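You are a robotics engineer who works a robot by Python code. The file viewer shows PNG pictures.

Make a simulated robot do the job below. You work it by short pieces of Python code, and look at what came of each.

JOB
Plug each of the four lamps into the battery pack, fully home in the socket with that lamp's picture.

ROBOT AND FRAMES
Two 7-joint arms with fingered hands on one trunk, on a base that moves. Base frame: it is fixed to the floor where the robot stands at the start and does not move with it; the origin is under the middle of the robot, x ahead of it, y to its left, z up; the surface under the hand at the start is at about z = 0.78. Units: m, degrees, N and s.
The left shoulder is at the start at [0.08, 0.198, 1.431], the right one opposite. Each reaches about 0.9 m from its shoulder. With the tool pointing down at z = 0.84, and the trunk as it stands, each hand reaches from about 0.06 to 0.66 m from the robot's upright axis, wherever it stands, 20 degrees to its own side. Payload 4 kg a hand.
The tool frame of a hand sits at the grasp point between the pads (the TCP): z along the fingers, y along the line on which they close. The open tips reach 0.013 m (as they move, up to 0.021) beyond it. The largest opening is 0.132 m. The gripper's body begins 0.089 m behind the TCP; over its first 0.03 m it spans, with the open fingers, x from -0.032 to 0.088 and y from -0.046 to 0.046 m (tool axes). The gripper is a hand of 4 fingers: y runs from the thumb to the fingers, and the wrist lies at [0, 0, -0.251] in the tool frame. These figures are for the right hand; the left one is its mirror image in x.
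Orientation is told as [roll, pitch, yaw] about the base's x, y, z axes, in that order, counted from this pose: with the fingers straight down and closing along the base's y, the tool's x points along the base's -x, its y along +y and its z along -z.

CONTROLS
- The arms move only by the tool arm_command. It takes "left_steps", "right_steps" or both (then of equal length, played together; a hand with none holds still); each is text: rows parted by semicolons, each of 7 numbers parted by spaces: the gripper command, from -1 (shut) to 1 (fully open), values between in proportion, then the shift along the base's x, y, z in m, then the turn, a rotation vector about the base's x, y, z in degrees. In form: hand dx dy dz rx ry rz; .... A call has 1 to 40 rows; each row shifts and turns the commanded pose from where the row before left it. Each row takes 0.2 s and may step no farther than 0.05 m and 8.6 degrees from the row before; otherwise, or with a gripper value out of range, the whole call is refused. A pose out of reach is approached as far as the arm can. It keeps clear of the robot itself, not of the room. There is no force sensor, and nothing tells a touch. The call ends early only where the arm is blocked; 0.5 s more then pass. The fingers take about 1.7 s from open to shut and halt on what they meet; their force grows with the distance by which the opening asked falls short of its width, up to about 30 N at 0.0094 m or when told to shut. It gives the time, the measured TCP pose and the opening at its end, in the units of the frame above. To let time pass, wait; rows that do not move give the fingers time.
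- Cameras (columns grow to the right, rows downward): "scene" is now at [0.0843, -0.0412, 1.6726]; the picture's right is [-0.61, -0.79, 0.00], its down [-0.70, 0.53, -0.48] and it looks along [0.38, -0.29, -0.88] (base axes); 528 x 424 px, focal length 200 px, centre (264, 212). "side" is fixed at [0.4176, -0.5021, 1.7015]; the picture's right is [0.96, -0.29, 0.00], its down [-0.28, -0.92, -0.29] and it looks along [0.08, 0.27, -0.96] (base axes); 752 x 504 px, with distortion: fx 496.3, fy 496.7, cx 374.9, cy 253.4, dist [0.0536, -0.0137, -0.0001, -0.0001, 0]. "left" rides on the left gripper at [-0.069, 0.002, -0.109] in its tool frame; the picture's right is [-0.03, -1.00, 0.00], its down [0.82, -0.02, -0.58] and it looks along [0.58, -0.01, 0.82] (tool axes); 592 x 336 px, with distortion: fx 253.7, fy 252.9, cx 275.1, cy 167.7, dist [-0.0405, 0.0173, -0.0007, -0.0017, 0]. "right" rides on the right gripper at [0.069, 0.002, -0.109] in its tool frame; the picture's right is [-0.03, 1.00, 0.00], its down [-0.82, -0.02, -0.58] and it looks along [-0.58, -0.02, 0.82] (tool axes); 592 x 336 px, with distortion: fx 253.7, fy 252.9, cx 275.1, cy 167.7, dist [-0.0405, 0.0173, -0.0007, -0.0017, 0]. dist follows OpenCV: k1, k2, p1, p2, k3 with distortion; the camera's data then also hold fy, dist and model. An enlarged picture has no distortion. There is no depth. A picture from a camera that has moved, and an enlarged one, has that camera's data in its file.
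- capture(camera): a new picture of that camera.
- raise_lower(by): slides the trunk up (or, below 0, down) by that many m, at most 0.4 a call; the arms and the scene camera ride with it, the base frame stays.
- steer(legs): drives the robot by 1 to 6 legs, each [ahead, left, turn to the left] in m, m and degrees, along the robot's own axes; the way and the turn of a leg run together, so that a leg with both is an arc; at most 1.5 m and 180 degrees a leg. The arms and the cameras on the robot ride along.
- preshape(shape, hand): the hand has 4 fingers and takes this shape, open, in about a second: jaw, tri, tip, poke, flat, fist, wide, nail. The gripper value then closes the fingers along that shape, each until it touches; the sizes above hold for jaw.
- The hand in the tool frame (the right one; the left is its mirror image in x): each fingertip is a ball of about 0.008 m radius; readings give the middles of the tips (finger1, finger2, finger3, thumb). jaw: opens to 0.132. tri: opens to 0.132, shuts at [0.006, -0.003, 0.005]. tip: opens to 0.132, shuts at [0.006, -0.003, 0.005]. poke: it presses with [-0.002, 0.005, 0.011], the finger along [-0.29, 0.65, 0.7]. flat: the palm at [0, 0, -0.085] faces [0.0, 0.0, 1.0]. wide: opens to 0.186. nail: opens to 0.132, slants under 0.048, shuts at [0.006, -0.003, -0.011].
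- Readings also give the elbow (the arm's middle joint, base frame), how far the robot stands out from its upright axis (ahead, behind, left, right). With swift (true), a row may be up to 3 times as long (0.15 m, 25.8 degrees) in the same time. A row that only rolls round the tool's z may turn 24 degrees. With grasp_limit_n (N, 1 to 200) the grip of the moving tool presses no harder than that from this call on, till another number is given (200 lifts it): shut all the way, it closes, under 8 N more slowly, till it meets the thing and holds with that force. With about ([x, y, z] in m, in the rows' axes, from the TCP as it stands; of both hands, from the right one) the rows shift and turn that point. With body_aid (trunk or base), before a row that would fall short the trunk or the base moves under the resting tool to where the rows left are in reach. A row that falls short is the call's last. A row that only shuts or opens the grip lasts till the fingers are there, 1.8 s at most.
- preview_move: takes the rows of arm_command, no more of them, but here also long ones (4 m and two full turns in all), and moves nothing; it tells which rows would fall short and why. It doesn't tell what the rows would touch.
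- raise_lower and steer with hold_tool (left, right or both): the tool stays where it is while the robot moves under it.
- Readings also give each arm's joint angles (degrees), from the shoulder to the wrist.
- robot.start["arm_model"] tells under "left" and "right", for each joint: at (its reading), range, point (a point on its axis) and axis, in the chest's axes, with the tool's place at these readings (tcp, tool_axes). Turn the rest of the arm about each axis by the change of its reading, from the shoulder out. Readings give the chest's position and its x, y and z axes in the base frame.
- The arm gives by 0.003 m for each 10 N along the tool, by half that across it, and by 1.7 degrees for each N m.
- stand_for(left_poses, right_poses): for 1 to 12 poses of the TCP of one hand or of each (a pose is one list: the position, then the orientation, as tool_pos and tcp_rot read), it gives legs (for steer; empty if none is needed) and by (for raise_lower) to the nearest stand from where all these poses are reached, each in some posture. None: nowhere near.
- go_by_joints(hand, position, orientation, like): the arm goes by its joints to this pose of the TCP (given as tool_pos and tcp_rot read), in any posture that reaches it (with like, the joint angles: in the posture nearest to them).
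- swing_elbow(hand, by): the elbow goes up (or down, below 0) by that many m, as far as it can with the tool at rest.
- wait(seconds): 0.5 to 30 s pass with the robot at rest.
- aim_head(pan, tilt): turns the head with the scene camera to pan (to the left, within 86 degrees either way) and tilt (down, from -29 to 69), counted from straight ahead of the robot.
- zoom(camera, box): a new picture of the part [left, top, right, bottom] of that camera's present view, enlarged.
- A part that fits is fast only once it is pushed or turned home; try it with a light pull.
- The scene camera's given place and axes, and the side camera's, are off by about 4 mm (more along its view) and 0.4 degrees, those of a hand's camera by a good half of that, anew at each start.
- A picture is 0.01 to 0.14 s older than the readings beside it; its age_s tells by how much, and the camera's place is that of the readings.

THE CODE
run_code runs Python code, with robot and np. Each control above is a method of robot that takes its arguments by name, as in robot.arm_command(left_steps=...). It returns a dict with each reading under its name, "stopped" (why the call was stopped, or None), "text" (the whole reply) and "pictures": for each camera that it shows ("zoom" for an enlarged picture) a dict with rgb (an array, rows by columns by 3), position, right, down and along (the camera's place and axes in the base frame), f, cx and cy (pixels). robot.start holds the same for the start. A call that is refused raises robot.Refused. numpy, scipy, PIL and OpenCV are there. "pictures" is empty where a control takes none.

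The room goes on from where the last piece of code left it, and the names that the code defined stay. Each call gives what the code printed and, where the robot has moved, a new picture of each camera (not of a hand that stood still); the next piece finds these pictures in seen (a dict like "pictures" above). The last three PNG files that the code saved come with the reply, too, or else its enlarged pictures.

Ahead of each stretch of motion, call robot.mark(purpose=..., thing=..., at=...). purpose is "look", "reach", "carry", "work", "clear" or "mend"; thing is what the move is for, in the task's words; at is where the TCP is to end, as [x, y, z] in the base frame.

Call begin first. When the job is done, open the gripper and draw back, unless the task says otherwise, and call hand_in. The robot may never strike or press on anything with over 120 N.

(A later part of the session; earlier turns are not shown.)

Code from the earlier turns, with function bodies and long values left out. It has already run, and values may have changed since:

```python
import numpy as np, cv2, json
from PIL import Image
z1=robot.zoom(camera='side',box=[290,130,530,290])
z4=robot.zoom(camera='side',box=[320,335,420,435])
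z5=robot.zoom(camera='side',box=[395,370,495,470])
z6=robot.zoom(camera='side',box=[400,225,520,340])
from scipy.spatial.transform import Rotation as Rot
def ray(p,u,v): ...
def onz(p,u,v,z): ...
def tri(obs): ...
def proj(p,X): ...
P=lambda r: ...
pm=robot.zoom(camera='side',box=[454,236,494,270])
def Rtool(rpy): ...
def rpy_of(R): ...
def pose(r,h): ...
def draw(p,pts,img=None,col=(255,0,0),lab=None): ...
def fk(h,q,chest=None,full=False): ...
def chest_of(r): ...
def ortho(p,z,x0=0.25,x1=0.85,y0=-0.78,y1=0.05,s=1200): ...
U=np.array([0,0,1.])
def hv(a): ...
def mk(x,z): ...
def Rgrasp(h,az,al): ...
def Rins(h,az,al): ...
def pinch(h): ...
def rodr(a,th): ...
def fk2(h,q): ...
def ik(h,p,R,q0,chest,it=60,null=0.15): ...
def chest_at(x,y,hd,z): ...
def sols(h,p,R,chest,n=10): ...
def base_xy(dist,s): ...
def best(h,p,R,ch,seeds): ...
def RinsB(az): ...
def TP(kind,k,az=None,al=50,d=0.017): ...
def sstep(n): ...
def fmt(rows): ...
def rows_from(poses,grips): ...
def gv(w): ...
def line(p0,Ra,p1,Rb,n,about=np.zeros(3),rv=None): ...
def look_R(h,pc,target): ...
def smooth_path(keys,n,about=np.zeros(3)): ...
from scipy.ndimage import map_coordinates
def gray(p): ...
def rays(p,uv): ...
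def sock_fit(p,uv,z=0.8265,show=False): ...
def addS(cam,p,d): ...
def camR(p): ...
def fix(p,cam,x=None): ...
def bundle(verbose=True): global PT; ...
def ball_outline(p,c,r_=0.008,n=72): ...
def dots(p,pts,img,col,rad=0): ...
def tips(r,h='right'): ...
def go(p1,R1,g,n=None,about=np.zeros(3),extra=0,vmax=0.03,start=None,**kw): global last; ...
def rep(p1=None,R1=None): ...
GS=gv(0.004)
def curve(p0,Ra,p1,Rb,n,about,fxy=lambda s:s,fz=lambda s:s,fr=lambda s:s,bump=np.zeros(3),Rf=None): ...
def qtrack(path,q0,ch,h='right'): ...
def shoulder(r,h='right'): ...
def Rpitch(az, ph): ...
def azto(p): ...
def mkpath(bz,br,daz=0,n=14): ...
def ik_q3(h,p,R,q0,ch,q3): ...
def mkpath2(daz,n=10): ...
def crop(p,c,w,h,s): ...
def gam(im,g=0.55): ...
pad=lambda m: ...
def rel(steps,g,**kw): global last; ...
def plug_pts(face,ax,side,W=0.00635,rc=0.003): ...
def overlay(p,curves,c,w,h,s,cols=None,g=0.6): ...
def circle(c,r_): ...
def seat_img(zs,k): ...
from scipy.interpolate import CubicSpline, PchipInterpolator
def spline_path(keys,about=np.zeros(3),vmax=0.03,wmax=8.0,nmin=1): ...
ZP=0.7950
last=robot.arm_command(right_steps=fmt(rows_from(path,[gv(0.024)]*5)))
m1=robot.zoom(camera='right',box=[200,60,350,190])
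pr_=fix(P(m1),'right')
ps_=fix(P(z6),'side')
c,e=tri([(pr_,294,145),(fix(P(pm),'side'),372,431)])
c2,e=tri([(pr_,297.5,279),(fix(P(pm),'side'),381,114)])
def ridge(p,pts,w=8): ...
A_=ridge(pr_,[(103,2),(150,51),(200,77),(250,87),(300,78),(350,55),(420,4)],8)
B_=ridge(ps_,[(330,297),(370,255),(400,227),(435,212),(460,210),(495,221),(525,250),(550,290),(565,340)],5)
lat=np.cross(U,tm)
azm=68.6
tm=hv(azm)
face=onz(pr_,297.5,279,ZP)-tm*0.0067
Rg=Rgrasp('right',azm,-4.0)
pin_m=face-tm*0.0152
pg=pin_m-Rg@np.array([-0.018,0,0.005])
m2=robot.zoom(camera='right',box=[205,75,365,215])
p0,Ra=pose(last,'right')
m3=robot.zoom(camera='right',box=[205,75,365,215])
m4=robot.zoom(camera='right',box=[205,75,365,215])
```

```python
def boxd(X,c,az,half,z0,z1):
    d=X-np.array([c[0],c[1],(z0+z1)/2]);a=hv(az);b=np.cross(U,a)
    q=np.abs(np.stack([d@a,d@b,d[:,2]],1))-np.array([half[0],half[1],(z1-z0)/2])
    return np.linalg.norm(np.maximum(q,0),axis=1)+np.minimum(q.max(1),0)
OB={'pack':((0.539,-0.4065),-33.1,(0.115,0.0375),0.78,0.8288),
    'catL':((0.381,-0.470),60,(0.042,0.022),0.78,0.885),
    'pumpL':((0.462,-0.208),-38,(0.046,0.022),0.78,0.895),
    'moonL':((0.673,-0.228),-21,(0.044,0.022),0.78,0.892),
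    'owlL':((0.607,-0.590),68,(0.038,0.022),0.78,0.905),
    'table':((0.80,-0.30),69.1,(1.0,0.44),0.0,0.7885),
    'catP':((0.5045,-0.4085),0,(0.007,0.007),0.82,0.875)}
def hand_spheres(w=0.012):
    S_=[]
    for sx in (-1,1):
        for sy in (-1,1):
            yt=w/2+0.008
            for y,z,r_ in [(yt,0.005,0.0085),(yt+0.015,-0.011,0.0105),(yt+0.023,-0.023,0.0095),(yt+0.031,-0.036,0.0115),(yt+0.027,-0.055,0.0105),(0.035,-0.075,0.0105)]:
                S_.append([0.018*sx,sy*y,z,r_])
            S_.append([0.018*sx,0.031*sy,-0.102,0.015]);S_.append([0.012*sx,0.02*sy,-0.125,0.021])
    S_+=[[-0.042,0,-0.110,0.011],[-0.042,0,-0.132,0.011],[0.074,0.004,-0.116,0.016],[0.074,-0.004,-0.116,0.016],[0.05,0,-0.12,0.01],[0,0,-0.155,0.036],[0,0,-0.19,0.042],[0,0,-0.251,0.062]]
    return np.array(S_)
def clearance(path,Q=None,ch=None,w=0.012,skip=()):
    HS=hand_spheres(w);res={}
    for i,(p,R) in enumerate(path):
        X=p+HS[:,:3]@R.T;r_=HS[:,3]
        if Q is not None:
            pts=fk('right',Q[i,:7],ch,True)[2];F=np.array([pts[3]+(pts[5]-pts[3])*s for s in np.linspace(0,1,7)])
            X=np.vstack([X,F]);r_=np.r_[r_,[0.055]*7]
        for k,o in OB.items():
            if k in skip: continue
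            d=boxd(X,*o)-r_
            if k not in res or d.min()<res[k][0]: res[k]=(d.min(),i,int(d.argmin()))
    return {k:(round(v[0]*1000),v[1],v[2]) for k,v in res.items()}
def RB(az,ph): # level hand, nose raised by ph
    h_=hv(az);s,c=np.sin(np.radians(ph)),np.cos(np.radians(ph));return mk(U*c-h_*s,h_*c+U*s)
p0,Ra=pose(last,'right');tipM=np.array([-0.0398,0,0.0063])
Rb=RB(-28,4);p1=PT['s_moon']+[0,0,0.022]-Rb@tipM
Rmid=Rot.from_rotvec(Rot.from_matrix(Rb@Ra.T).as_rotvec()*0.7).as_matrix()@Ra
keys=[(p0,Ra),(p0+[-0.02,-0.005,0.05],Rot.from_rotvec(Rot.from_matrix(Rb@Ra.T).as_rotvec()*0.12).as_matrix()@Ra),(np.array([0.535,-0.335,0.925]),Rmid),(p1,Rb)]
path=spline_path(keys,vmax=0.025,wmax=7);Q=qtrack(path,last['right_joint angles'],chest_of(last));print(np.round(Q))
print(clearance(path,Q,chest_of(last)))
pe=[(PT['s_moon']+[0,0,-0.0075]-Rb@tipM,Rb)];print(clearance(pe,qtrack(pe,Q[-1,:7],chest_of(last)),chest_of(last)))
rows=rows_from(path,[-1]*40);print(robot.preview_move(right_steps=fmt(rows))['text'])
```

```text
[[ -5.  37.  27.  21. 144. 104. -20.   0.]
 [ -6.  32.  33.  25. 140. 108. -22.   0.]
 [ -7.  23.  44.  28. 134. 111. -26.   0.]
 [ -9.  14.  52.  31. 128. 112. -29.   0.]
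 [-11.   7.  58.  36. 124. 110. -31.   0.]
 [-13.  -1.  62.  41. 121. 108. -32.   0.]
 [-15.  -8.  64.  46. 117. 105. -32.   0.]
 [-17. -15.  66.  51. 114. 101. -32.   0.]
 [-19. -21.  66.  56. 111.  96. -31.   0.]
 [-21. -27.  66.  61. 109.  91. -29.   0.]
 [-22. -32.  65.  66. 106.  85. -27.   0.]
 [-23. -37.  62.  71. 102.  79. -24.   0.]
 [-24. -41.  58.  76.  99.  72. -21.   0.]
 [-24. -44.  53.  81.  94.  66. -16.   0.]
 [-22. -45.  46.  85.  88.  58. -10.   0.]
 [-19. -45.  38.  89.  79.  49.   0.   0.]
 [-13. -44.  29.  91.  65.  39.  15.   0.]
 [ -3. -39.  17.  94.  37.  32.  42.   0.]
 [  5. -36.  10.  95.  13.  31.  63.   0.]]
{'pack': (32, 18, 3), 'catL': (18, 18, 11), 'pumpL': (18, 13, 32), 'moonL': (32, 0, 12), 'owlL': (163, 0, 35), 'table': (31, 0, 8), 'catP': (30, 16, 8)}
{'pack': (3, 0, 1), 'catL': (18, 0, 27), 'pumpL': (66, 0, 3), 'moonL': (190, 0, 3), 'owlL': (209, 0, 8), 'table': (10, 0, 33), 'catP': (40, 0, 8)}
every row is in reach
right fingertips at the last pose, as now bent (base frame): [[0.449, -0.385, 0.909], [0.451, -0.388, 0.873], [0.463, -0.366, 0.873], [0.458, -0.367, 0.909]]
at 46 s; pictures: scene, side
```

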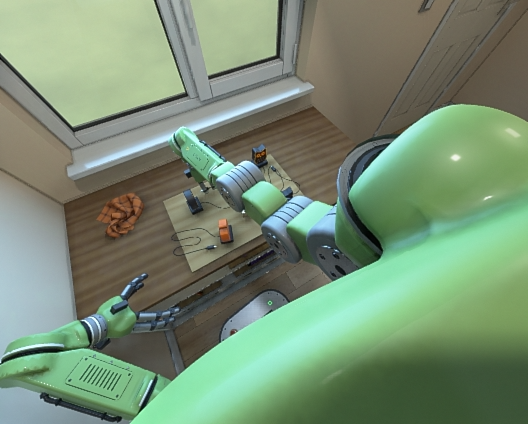

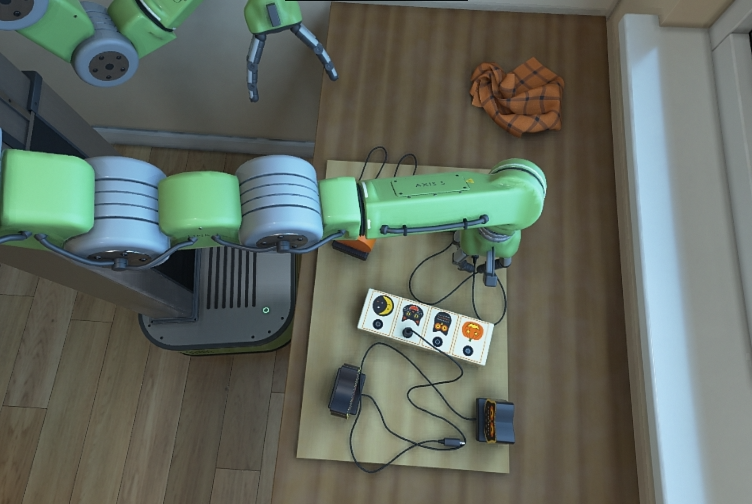

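```python
Rb=RB(-31,4);p1=PT['s_moon']+[0,0,0.022]-Rb@tipM
def Rfrac(Ra,Rb,f): return Rot.from_rotvec(Rot.from_matrix(Rb@Ra.T).as_rotvec()*f).as_matrix()@Ra
keys=[(p0,Ra),(p0+[-0.02,-0.005,0.055],Rfrac(Ra,Rb,0.12)),(np.array([0.535,-0.342,0.937]),Rfrac(Ra,Rb,0.7)),(p1,Rb)]
path=spline_path(keys,vmax=0.025,wmax=7);Q=qtrack(path,last['right_joint angles'],chest_of(last))
print(len(path),clearance(path,Q,chest_of(last)))
rowsM=rows_from(path,[-1]*40);tx=robot.preview_move(right_steps=fmt(rowsM))['text'];print(tx[:100])
if 'every row' in tx:
    last=robot.arm_command(right_steps=fmt(np.vstack([[-1,0,0,0,0,0,0],rowsM[:11]])));rep(*path[11])
    m5=robot.zoom(camera='right',box=[205,75,365,215]);m6=robot.zoom(camera='scene',box=[170,150,280,240])
```

```text
19 {'pack': (31, 18, 3), 'catL': (20, 18, 11), 'pumpL': (30, 15, 4), 'moonL': (32, 0, 12), 'owlL': (163, 0, 35), 'table': (31, 0, 8), 'catP': (30, 16, 8)}
every row is in reach
right fingertips at the last pose, as now bent (base frame): [[0.449, -0.385, 
stopped None pos [ 0.5543 -0.3387  0.936 ] rot [-29.9, 56.1, 92.8] w 0.0022 q [-23.5, -40.2, 71.6, 64.1, 100.7, 81.3, -24.1]
 tips [[0.0174, 0.0054, 0.0028], [-0.0184, 0.011, 0.0052], [-0.0183, -0.0116, 0.0049], [0.0178, -0.0055, 0.0034]]
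 err mm [-1.7101 -1.2898  0.3591] deg [-0.3772  0.2292 -0.2523]
at 49 s; pictures: scene, right, side, 164_zoom.png, 165_zoom.png
```

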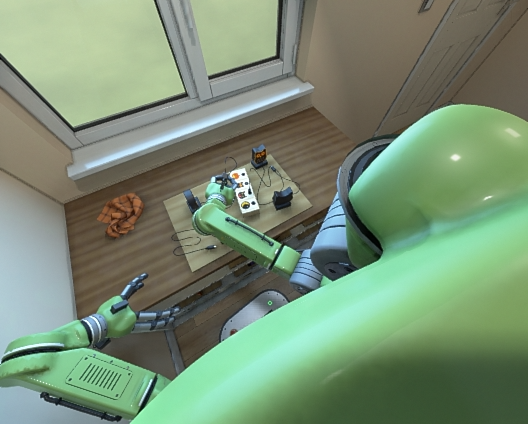

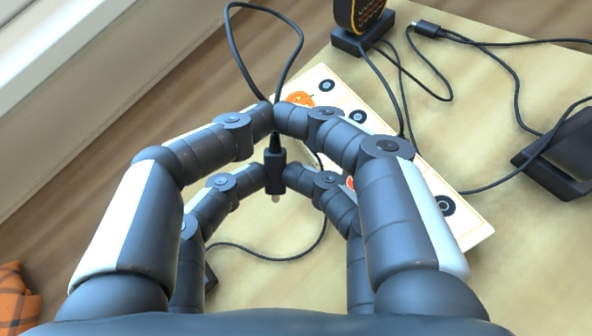

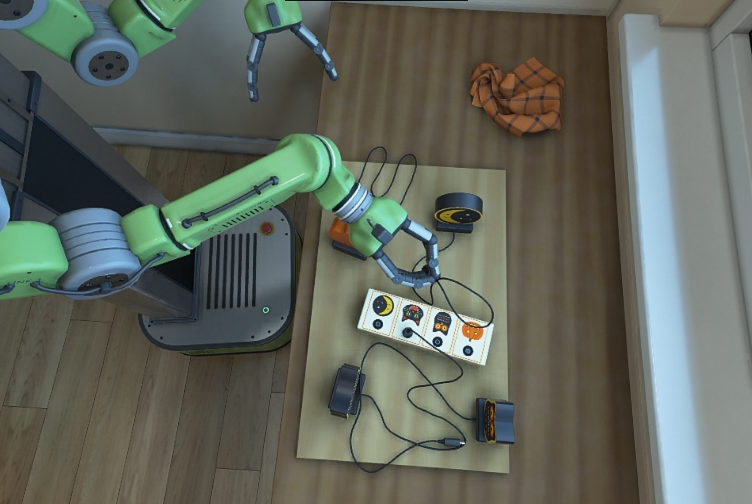

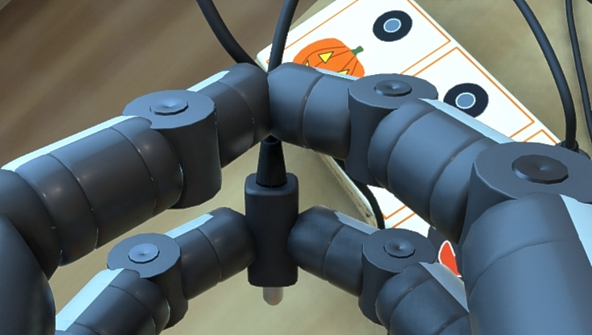

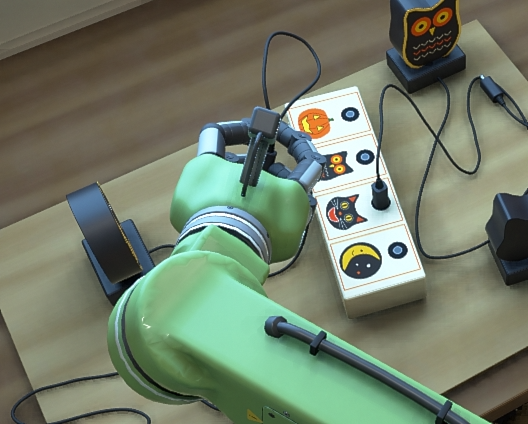

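```python
a=robot.zoom(camera='side',box=[390,215,510,340]);b=robot.zoom(camera='left',box=[270,130,390,240]);c=robot.zoom(camera='right',box=[190,0,370,280])
```

```text
at 49 s; pictures: 167_zoom.png, 168_zoom.png, 169_zoom.png
```

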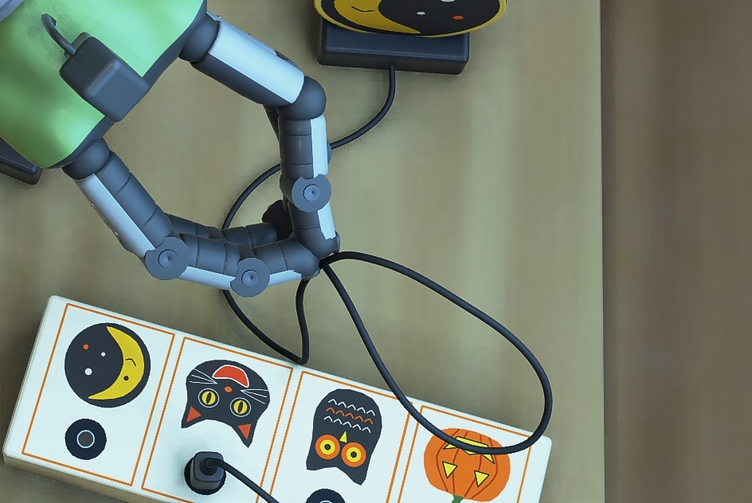

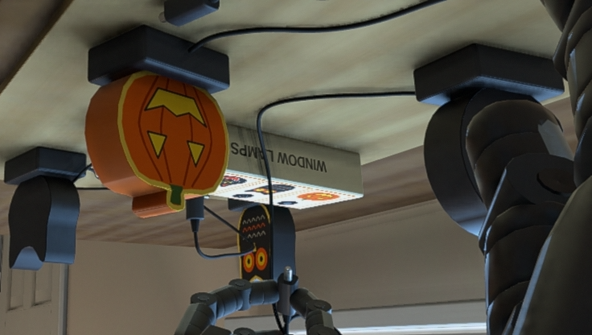

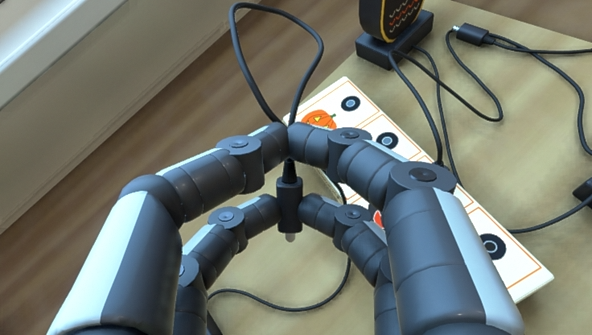

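```python
last=robot.arm_command(right_steps=fmt(rowsM[11:]));rep(*path[-1])
i1=robot.zoom(camera='right',box=[222,140,332,250])
a=robot.zoom(camera='side',box=[330,215,510,350]);i2=robot.zoom(camera='scene',box=[215,170,275,220])
```

```text
stopped None pos [ 0.4496 -0.3741  0.8923] rot [174.9, 85.8, -36.1] w 0.0024 q [-1.1, -46.6, 31.4, 81.1, 24.5, 38.7, 48.5]
 tips [[0.0174, 0.0054, 0.0028], [-0.0184, 0.011, 0.0052], [-0.0183, -0.0116, 0.0049], [0.0178, -0.0055, 0.0034]]
 err mm [-1.8643  0.0879  2.2185] deg [-0.4142  0.0349 -0.013 ]
at 51 s; pictures: scene, right, side, 171_zoom.png, 172_zoom.png, 173_zoom.png
```

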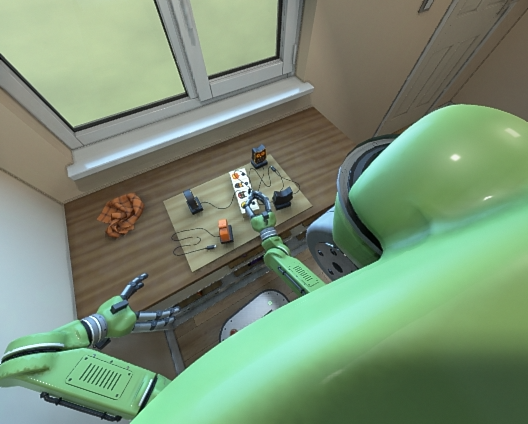

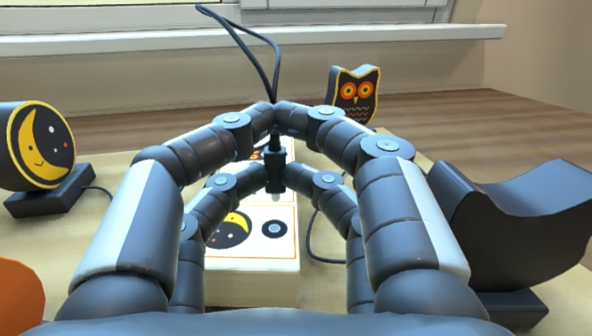

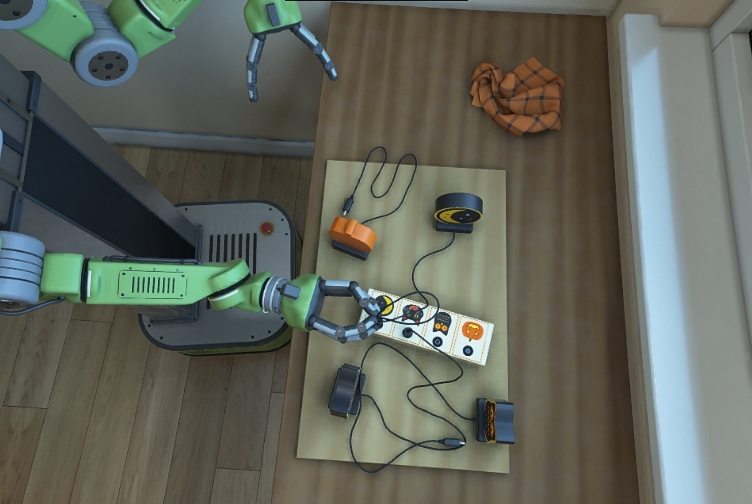

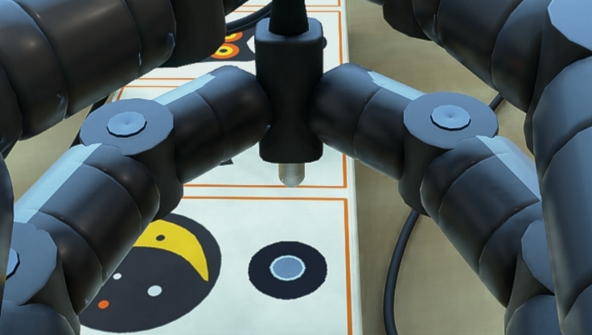

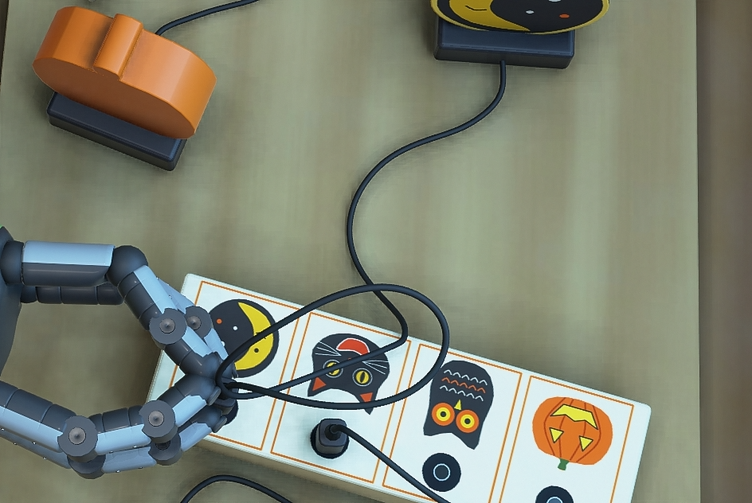

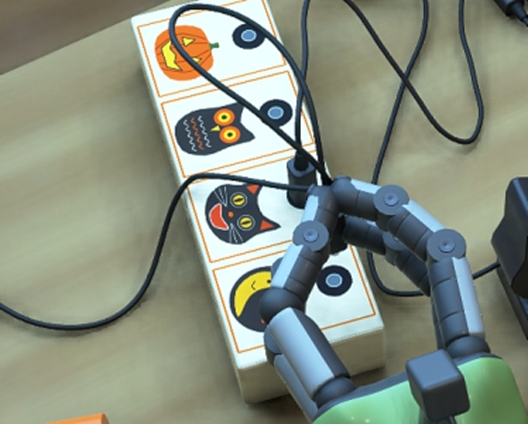

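```python
i8=robot.zoom(camera='right',box=[225,130,325,215])
def rect(p,c,ax,side,L=(-0.042,0.016),Wd=0.012,s=14000):
    """resample picture on the plane through c spanned by side and ax"""
    us=np.arange(-Wd,Wd,1/s);vs=np.arange(L[0],L[1],1/s);A,B=np.meshgrid(us,vs)
    uv=proj(p,c+A.reshape(-1,1)*side+B.reshape(-1,1)*ax).reshape(*A.shape,2).astype(np.float32)-0.5
    return cv2.remap(p['rgb'],uv[...,0],uv[...,1],cv2.INTER_CUBIC)
CAMT=None
def tool_of(p):
    # tool pose that goes with a right-camera picture
    Rc=camR(p);R=Rc@RCT.T;return np.array(p['position'])-R@PCT,R
pR_,RR_=pose(last,'right');RCT=RR_.T@camR(P(i8));PCT=RR_.T@(np.array(P(i8)['position'])-pR_);print(RCT,PCT)
ims=[]
for z in (m2,m3,m4,m5,i8):
    p_,R_=tool_of(P(z));pf=fix(P(z),'right')
    ims.append(gam(rect(pf,p_+R_@np.array([-0.0331,0,0.0071]),R_@np.array([-0.9976,0,-0.0698]),R_[:,1],L=(-0.046,0.016),Wd=0.010,s=13000),0.5))
im=np.ascontiguousarray(np.hstack(ims))
for v in (0,-0.0258,-0.0358,0.0094):
    y=int((v+0.046)*13000);cv2.line(im,(0,y),(im.shape[1],y),(255,0,0),1)
Image.fromarray(im).save('a.png')
```

```text
[[-0.0255 -0.8154 -0.5784]
 [ 0.9996 -0.0206 -0.015 ]
 [ 0.0004 -0.5785  0.8157]] [ 0.0698  0.0013 -0.109 ]
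at 51 s; pictures: a.png
```

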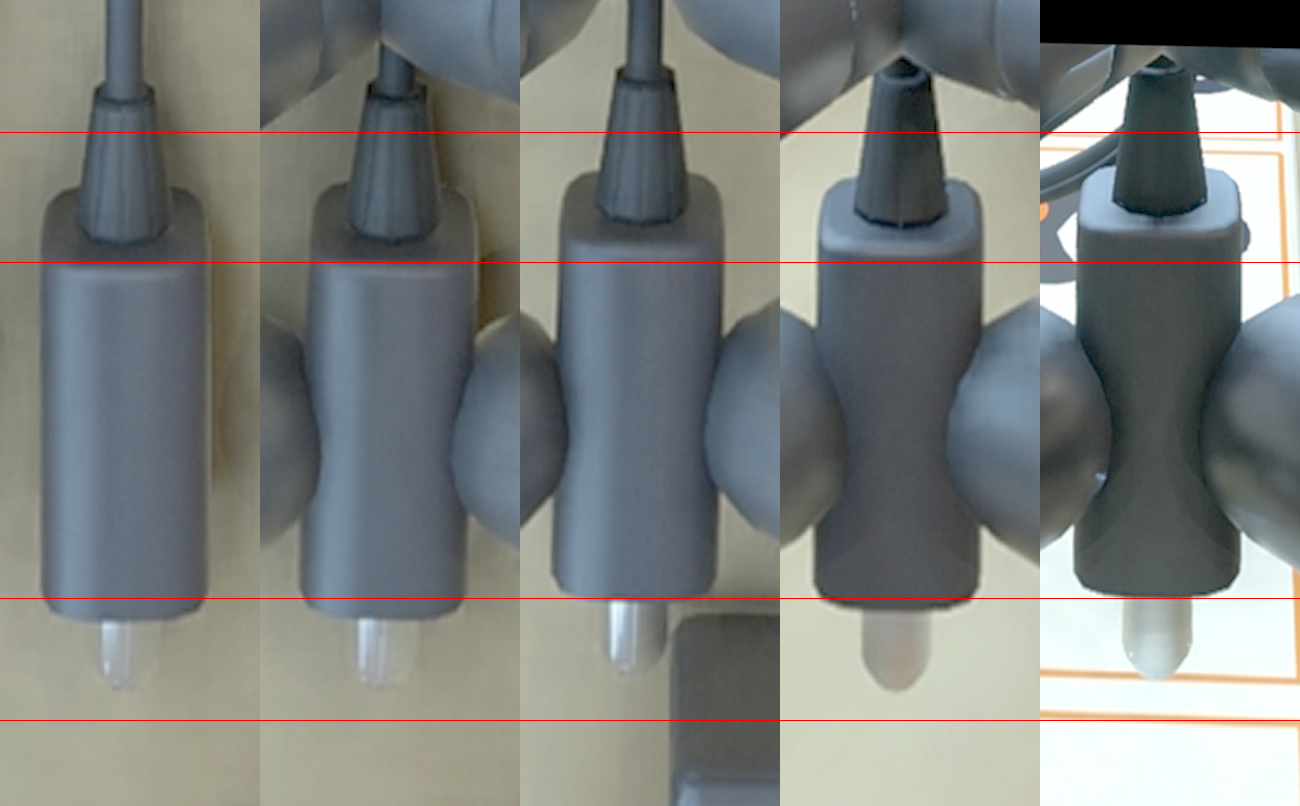

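```python
ZS=0.8288
def sock_in(pf,k):
    """socket centre as this very picture sees it, ranged by the disc's size"""
    q,rad,n_=sock_fit(pf,proj(pf,PT['s_'+k])[0],ZS);X=onz(pf,*q,ZS);o=pf['position']
    return o+(X-o)*0.00904/rad,X,rad,n_
pf=fix(P(i1),'right');p_,R_=tool_of(P(i1))
Xs,Xs0,rad,n_=sock_in(pf,'moon');print(Xs,Xs0,rad,n_,PT['s_moon'])
tipb=p_+R_@np.array([-0.0366,-0.001,0.0069]);print(proj(pf,tipb))
o,d=ray(pf,291.5,174.5);tipb=o+d*((tipb-o)@d);tipMB=R_.T@(tipb-p_);print(tipMB)
dlt=(Xs+Xs0)/2-tipb;print(dlt*1000)
dz=dlt[2]+0.00275+0.002
rel([[dlt[0]*.6,dlt[1]*.6,dz*.35],[dlt[0]*.3,dlt[1]*.3,dz*.35],[dlt[0]*.1,dlt[1]*.1,dz*.2],[0,0,dz*.1]],-1)
i4=robot.zoom(camera='right',box=[245,170,305,225])
```

```text
[ 0.4603 -0.378   0.8287] [ 0.4602 -0.378   0.8288] 0.009035303905383 60 [ 0.4592 -0.3789  0.8288]
[[291.8585 176.9584]]
[-0.0362 -0.0011  0.0072]
[  1.7595   0.474  -27.926 ]
stopped None pos [ 0.4536 -0.3739  0.8681] rot [175.0, 85.9, -36.3] w 0.0024 q [-1.5, -42.6, 28.5, 76.6, 21.6, 42.3, 50.1]
 tips [[0.0174, 0.0054, 0.0028], [-0.0184, 0.011, 0.0052], [-0.0183, -0.0116, 0.0049], [0.0178, -0.0055, 0.0034]]
at 53 s; pictures: scene, right, side, 177_zoom.png
```

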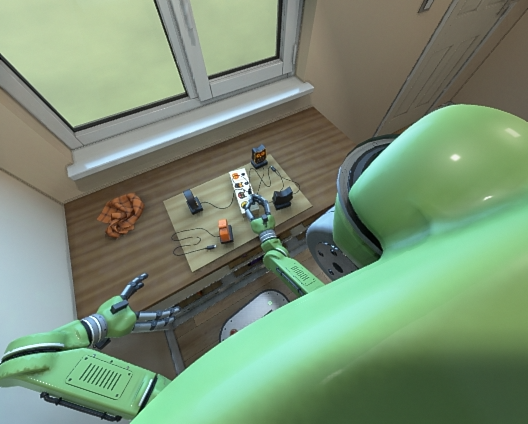

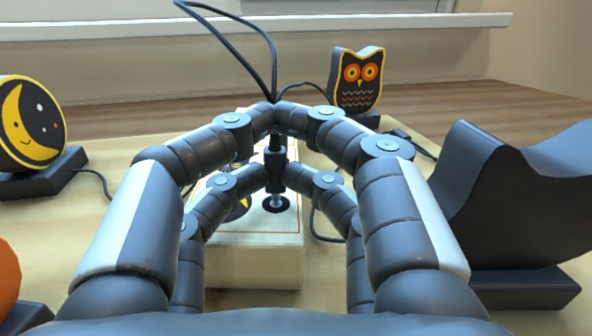

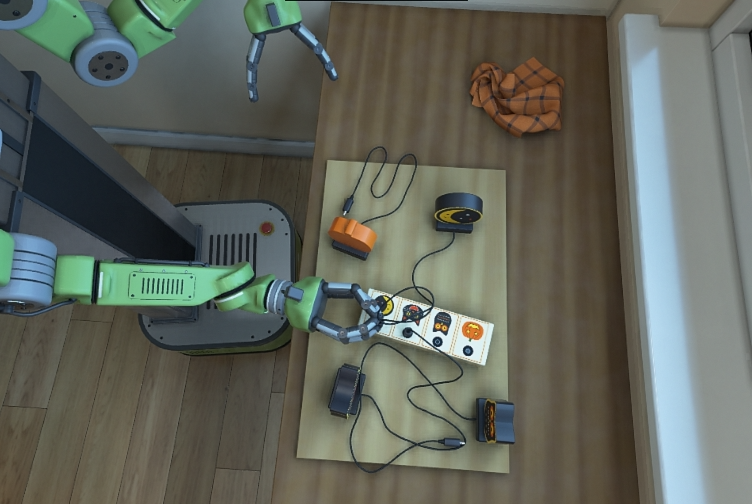

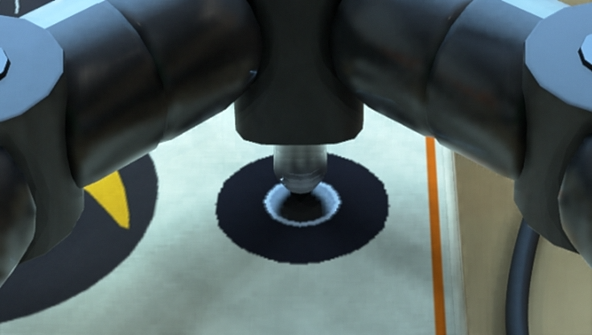

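```python
hh=hv(-31);p0,Ra=pose(last,'right')
robot.mark(purpose='work',thing='plug of the moon lamp',at=(p0-hh*0.002+[0,0,-0.011]).tolist())
rel([[0,0,-0.0025],list(-hh*0.0004+[0,0,-0.0025]),list(-hh*0.001+[0,0,-0.0025]),list(-hh*0.001+[0,0,-0.0025]),list(-hh*0.0008+[0,0,-0.0025])],-1)
i4=robot.zoom(camera='right',box=[245,140,305,225])
def seat_img2(zs,k,c=(298,160),h=320):
    out=[]
    for z in zs:
        pf=fix(P(z),'right');R_=tool_of(P(z))[1]
        out.append(overlay(pf,plug_pts(PT['s_'+k],-U,R_[:,1])[:2]+[circle(PT['s_'+k],0.009)],c,170,h,3,[(255,0,0)]*2+[(0,255,0)]*2,g=0.45))
    return np.hstack(out)
Image.fromarray(seat_img2([i4],'moon')).save('a.png')
```

```text
stopped None pos [ 0.451  -0.3722  0.8595] rot [176.5, 85.4, -34.8] w 0.0024 q [-2.0, -40.9, 26.9, 74.7, 20.1, 44.9, 50.7]
 tips [[0.0174, 0.0054, 0.0028], [-0.0184, 0.011, 0.0052], [-0.0183, -0.0116, 0.0049], [0.0178, -0.0055, 0.0034]]
at 55 s; pictures: scene, right, side, a.png
```

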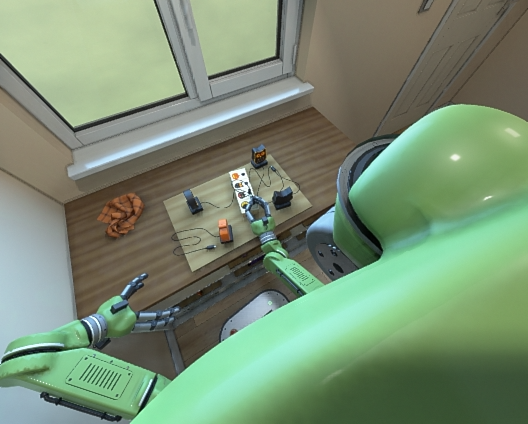

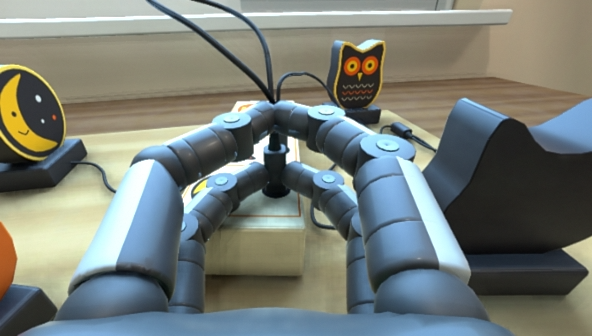

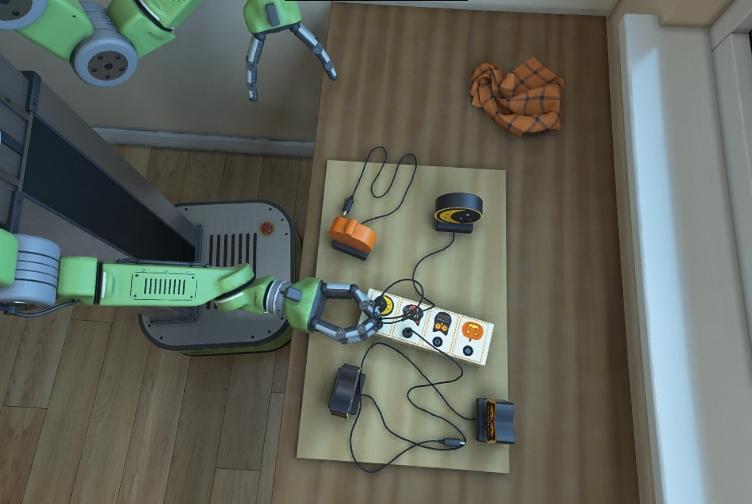

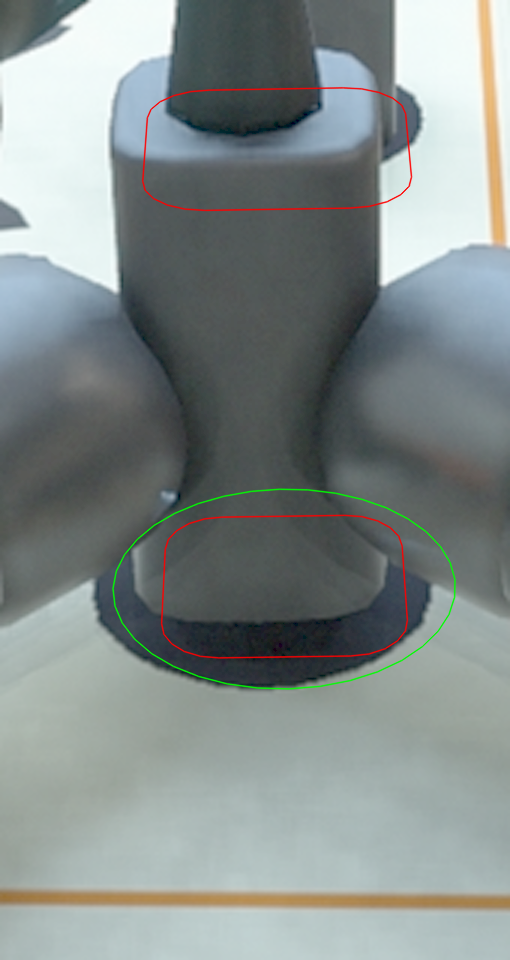

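```python
cmd=(np.array([0.4509,-0.3723,0.8556+0.0038]),RB(-31,4))
Rb=RB(-31,1);pt=PT['s_moon']+[0,0,0.0023+0.0168]-Rb@np.array([-0.018,0,0.0048])
print(pt-cmd[0])
GO=gv(0.022)
pth=line(cmd[0],cmd[1],pt,Rb,3)
rows=np.vstack([[-1,0,0,0.0038,0,0,0],[GO,0,0,0,0,0,0],rows_from(pth,[GO]*3)])
robot.mark(purpose='work',thing='plug of the moon lamp',at=pt.tolist())
last=robot.arm_command(right_steps=fmt(rows));rep(pt,Rb)
i5=robot.zoom(camera='right',box=[245,140,305,225])
Image.fromarray(seat_img2([i5],'moon')).save('a.png')
pf=fix(P(i5),'right');p_,R_=tool_of(P(i5));print(R_.T@(PT['s_moon']-p_))
```

```text
[ 0.0039 -0.0039  0.0064]
stopped None pos [ 0.4533 -0.3758  0.8654] rot [162.1, 88.5, -48.9] w 0.0214 q [-0.9, -44.4, 30.4, 77.9, 25.5, 37.7, 48.7]
 tips [[0.0186, 0.0193, 0.0047], [-0.0182, 0.0187, 0.0046], [-0.0175, -0.0192, 0.0055], [0.0179, -0.0191, 0.0052]]
 err mm [-1.548   0.4211 -0.4314] deg [-0.6153 -0.1289 -0.004 ]
[-0.037  -0.003   0.0068]
at 57 s; pictures: scene, right, side, a.png
```

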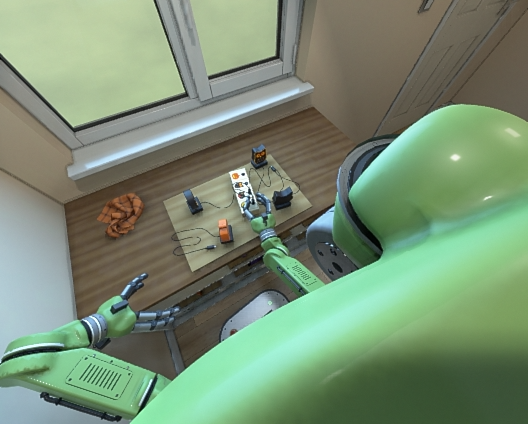

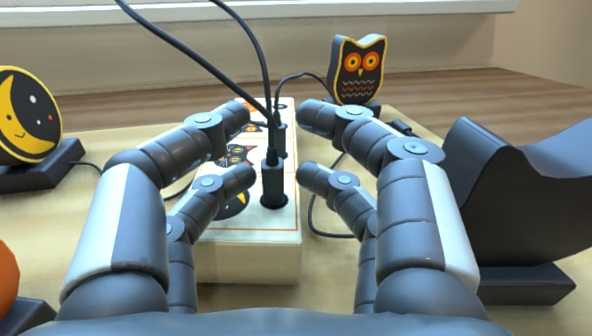

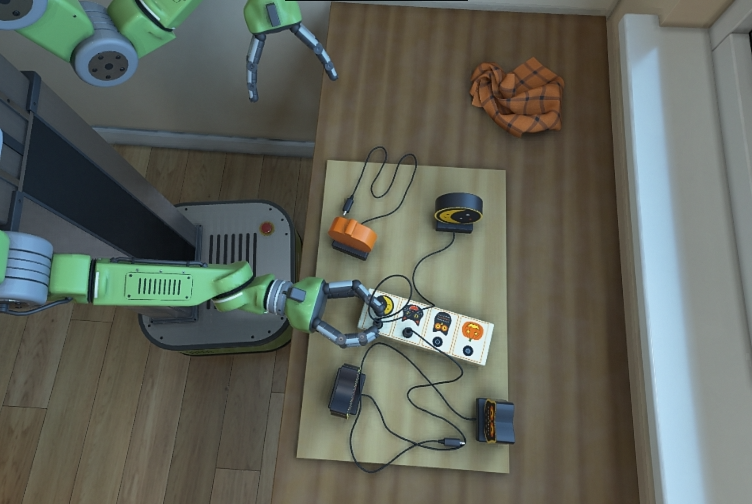

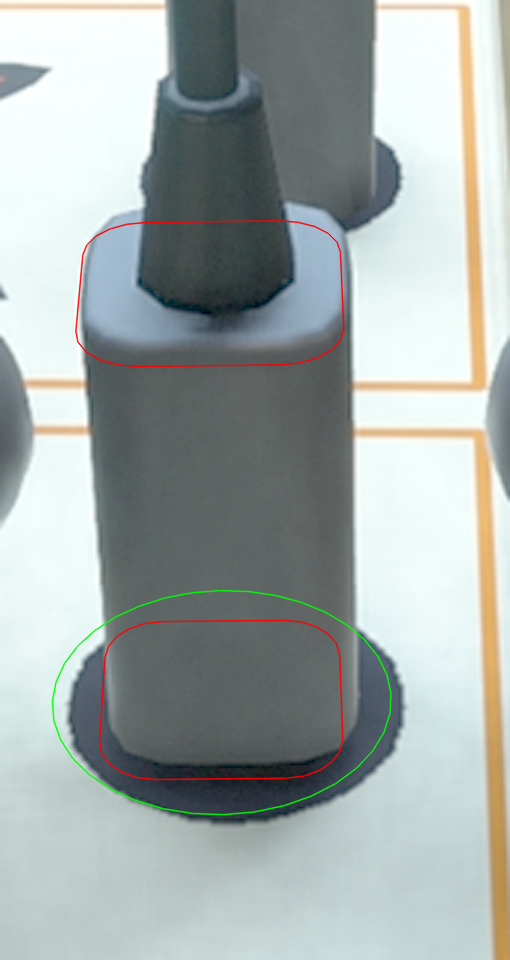

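```python
p0,Ra=pose(last,'right');d=Ra@np.array([0,-0.002,0.0012])
last=robot.arm_command(right_steps=fmt([[GO,*d,0,0,0],[-1,0,0,0,0,0,0],[-1,0,0,0,0,0,0]]),grasp_limit_n=25);rep()
j0=robot.zoom(camera='right',box=[245,140,305,225]);pA=pose(last,'right')[0]
rel([list(-hh*0.0003+[0,0,-0.003]),list(-hh*0.0003+[0,0,-0.003]),list(-hh*0.0002+[0,0,-0.002])],-1)
j1=robot.zoom(camera='right',box=[245,140,305,225]);print((pose(last,'right')[0]-pA)*1000)
Image.fromarray(seat_img2([j0,j1],'moon')).save('a.png')
```

```text
stopped None pos [ 0.4563 -0.3739  0.8668] rot [161.7, 88.6, -49.3] w 0.0001 q [-1.6, -44.1, 30.6, 77.6, 26.6, 38.1, 47.5]
 tips [[0.0172, 0.0077, 0.0058], [-0.0186, 0.0128, 0.0043], [-0.0177, -0.0112, 0.0042], [0.0167, -0.0031, 0.0062]]
stopped None pos [ 0.4552 -0.3753  0.8629] rot [169.5, 88.1, -41.7] w 0.0001 q [-1.6, -42.9, 29.6, 76.5, 25.1, 39.4, 48.4]
 tips [[0.0181, 0.0058, 0.0055], [-0.0181, 0.0117, 0.0054], [-0.0183, -0.0088, 0.0053], [0.0181, -0.0017, 0.0044]]
[-1.1 -1.4 -3.9]
at 59 s; pictures: scene, right, side, a.png
```

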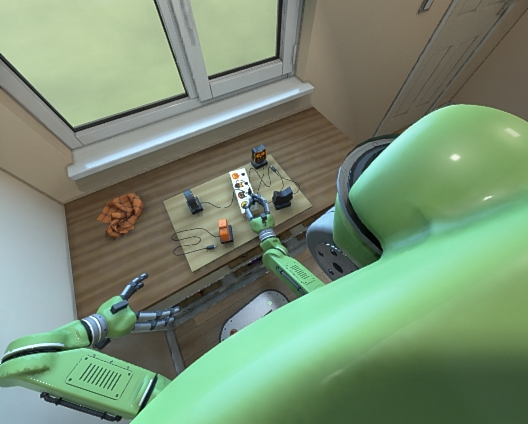

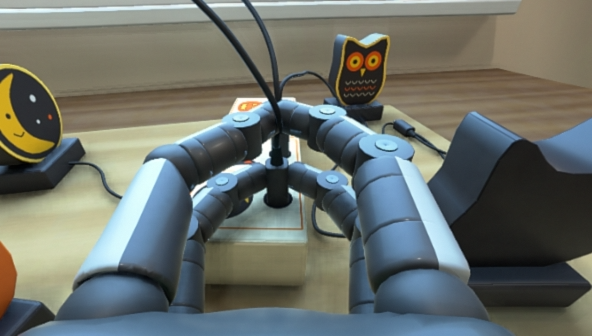

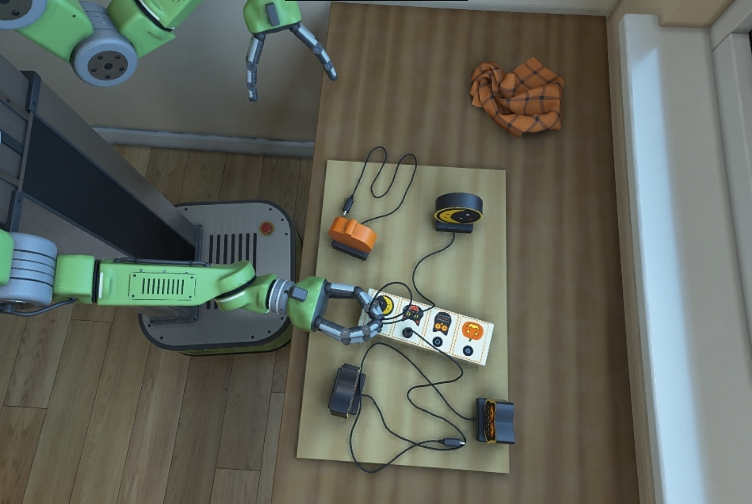

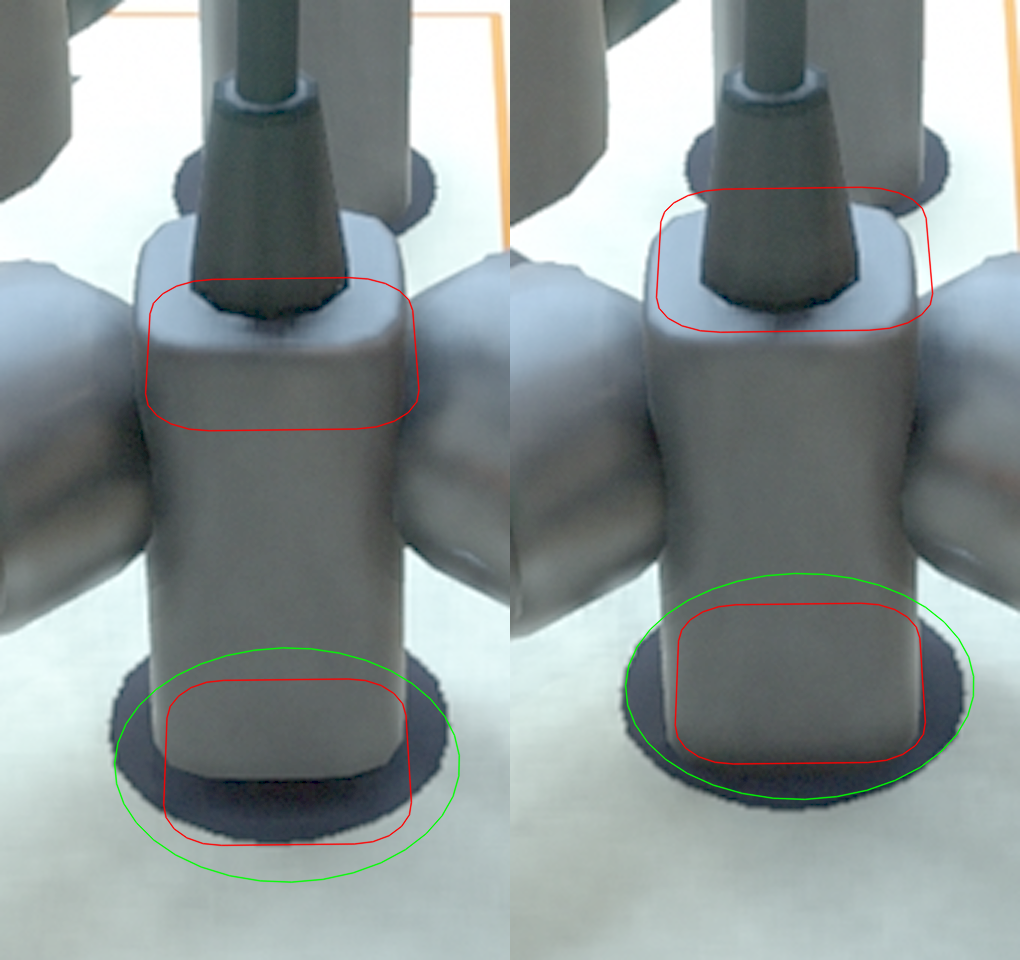

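```python
rel([list(-hh*0.0002+[0,0,-0.002])],-1)
j2=robot.zoom(camera='right',box=[245,140,305,225])
rel([list(hh*0.001+[0,0,0.005]),[0,0,0.0042]],-1)
j3=robot.zoom(camera='right',box=[245,140,305,225])
Image.fromarray(np.hstack([gam(crop(P(z),(298,160),130,320,3)[0],0.45) for z in (j1,j2,j3)])).save('a.png')
```

```text
stopped None pos [ 0.4551 -0.3751  0.8626] rot [171.9, 87.7, -39.4] w 0.0001 q [-1.8, -42.7, 29.4, 76.3, 25.0, 39.9, 48.4]
 tips [[0.0181, 0.0058, 0.0055], [-0.0181, 0.0117, 0.0054], [-0.0183, -0.0088, 0.0053], [0.0181, -0.0017, 0.0044]]
stopped None pos [ 0.4563 -0.3754  0.863 ] rot [160.9, 88.7, -50.2] w 0.0001 q [-1.9, -43.9, 30.4, 77.3, 26.7, 38.5, 47.3]
 tips [[0.0181, 0.0058, 0.0055], [-0.0181, 0.0117, 0.0054], [-0.0183, -0.0088, 0.0053], [0.0181, -0.0017, 0.0044]]
at 60 s; pictures: scene, right, side, a.png
```

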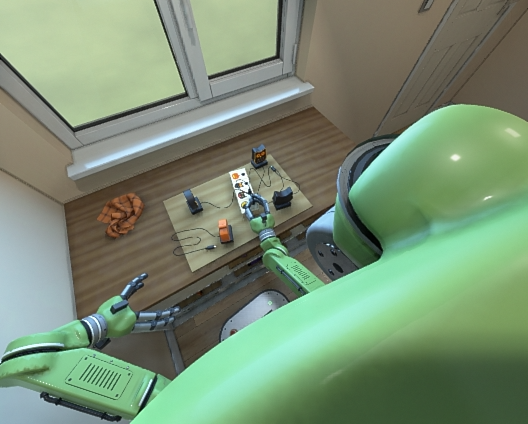

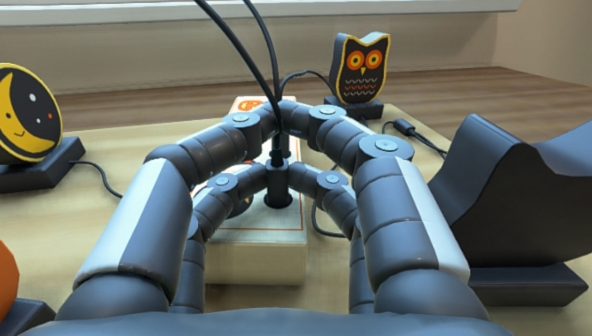

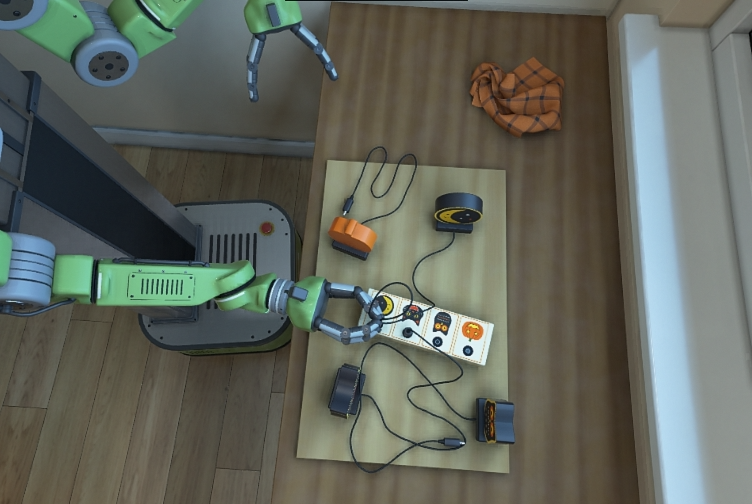

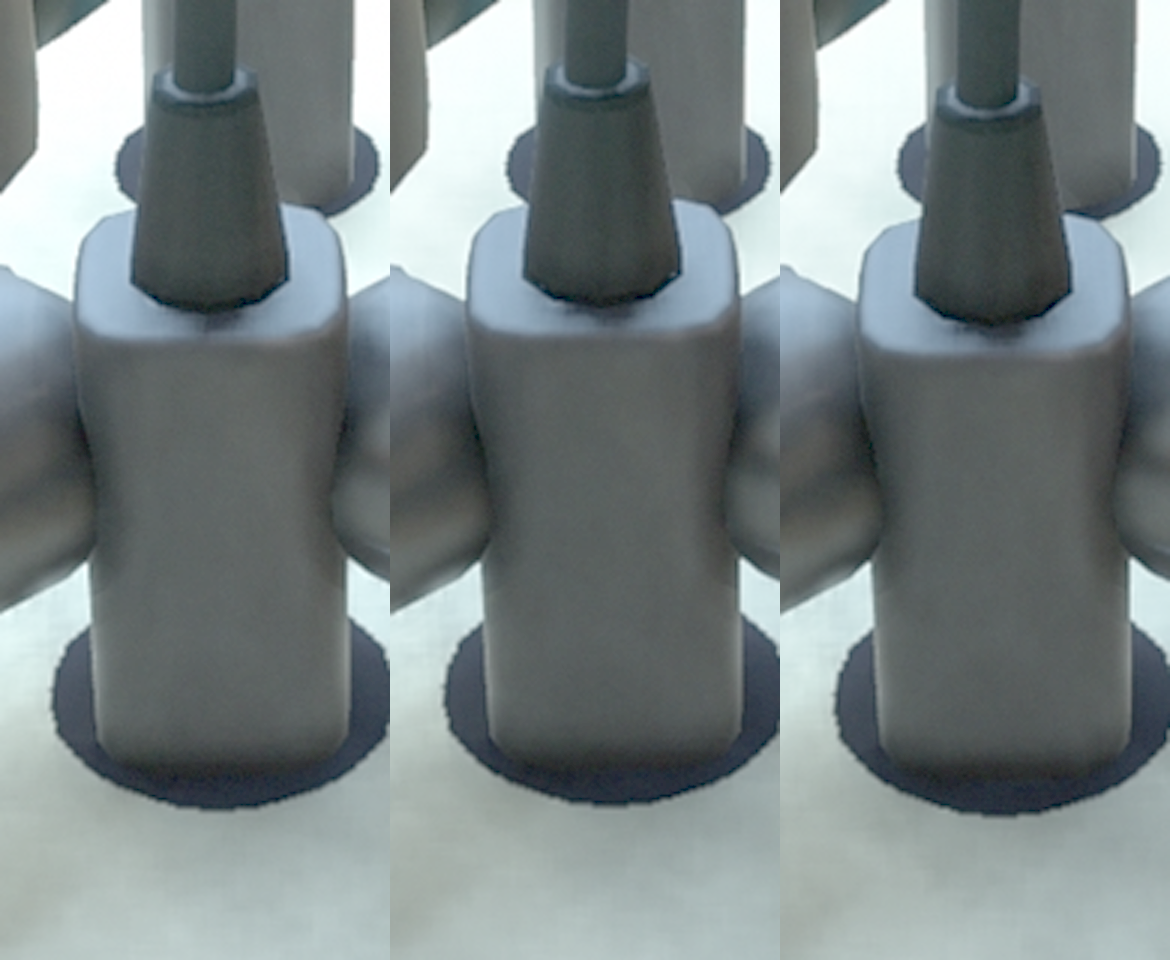

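```python
s4=fix(P(z4),'side');s5=fix(P(z5),'side');s1_=fix(P(z1),'side')
print('cat fig',np.array([onz(s4,*q,0.85) for q in [(327,162),(262,422),(177,400),(245,143)]]))
print('cat base',np.array([onz(s4,*q,0.807) for q in [(353,200),(303,402),(163,365),(217,165)]]))
print('owl top',np.array([onz(s5,*q,0.897) for q in [(628,153),(725,165),(727,370),(632,365)]]))
print('owl base',np.array([onz(s5,*q,0.807) for q in [(543,142),(540,355),(690,150)]]))
print('pump fig',np.array([onz(s1_,*q,0.85) for q in [(120,322),(148,272),(272,328),(250,382)]]))
po2=robot.zoom(camera='side',box=[432,427,472,457]);pp2=robot.zoom(camera='side',box=[328,188,368,224])
ov=robot.zoom(camera='side',box=[320,260,530,480]);ov2=robot.zoom(camera='scene',box=[215,135,305,215])
Image.fromarray(P(po2)['rgb']).save('a.png');Image.fromarray(P(ov)['rgb']).save('b.png');Image.fromarray(P(ov2)['rgb']).save('c.png')
```

```text
cat fig [[ 0.4096 -0.442   0.85  ]
 [ 0.3669 -0.5141  0.85  ]
 [ 0.3426 -0.4998  0.85  ]
 [ 0.3854 -0.4283  0.85  ]]
cat base [[ 0.4142 -0.4538  0.807 ]
 [ 0.3793 -0.5125  0.807 ]
 [ 0.3372 -0.4874  0.807 ]
 [ 0.3725 -0.429   0.807 ]]
owl top [[ 0.595  -0.5528  0.897 ]
 [ 0.622  -0.5645  0.897 ]
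 [ 0.6013 -0.6193  0.897 ]
 [ 0.5747 -0.6099  0.897 ]]
owl base [[ 0.5886 -0.5468  0.807 ]
 [ 0.5643 -0.6103  0.807 ]
 [ 0.6353 -0.5636  0.807 ]]
pump fig [[ 0.4204 -0.1974  0.85  ]
 [ 0.444  -0.1724  0.85  ]
 [ 0.5032 -0.2261  0.85  ]
 [ 0.4818 -0.2536  0.85  ]]
at 60 s; pictures: a.png, b.png, c.png
```

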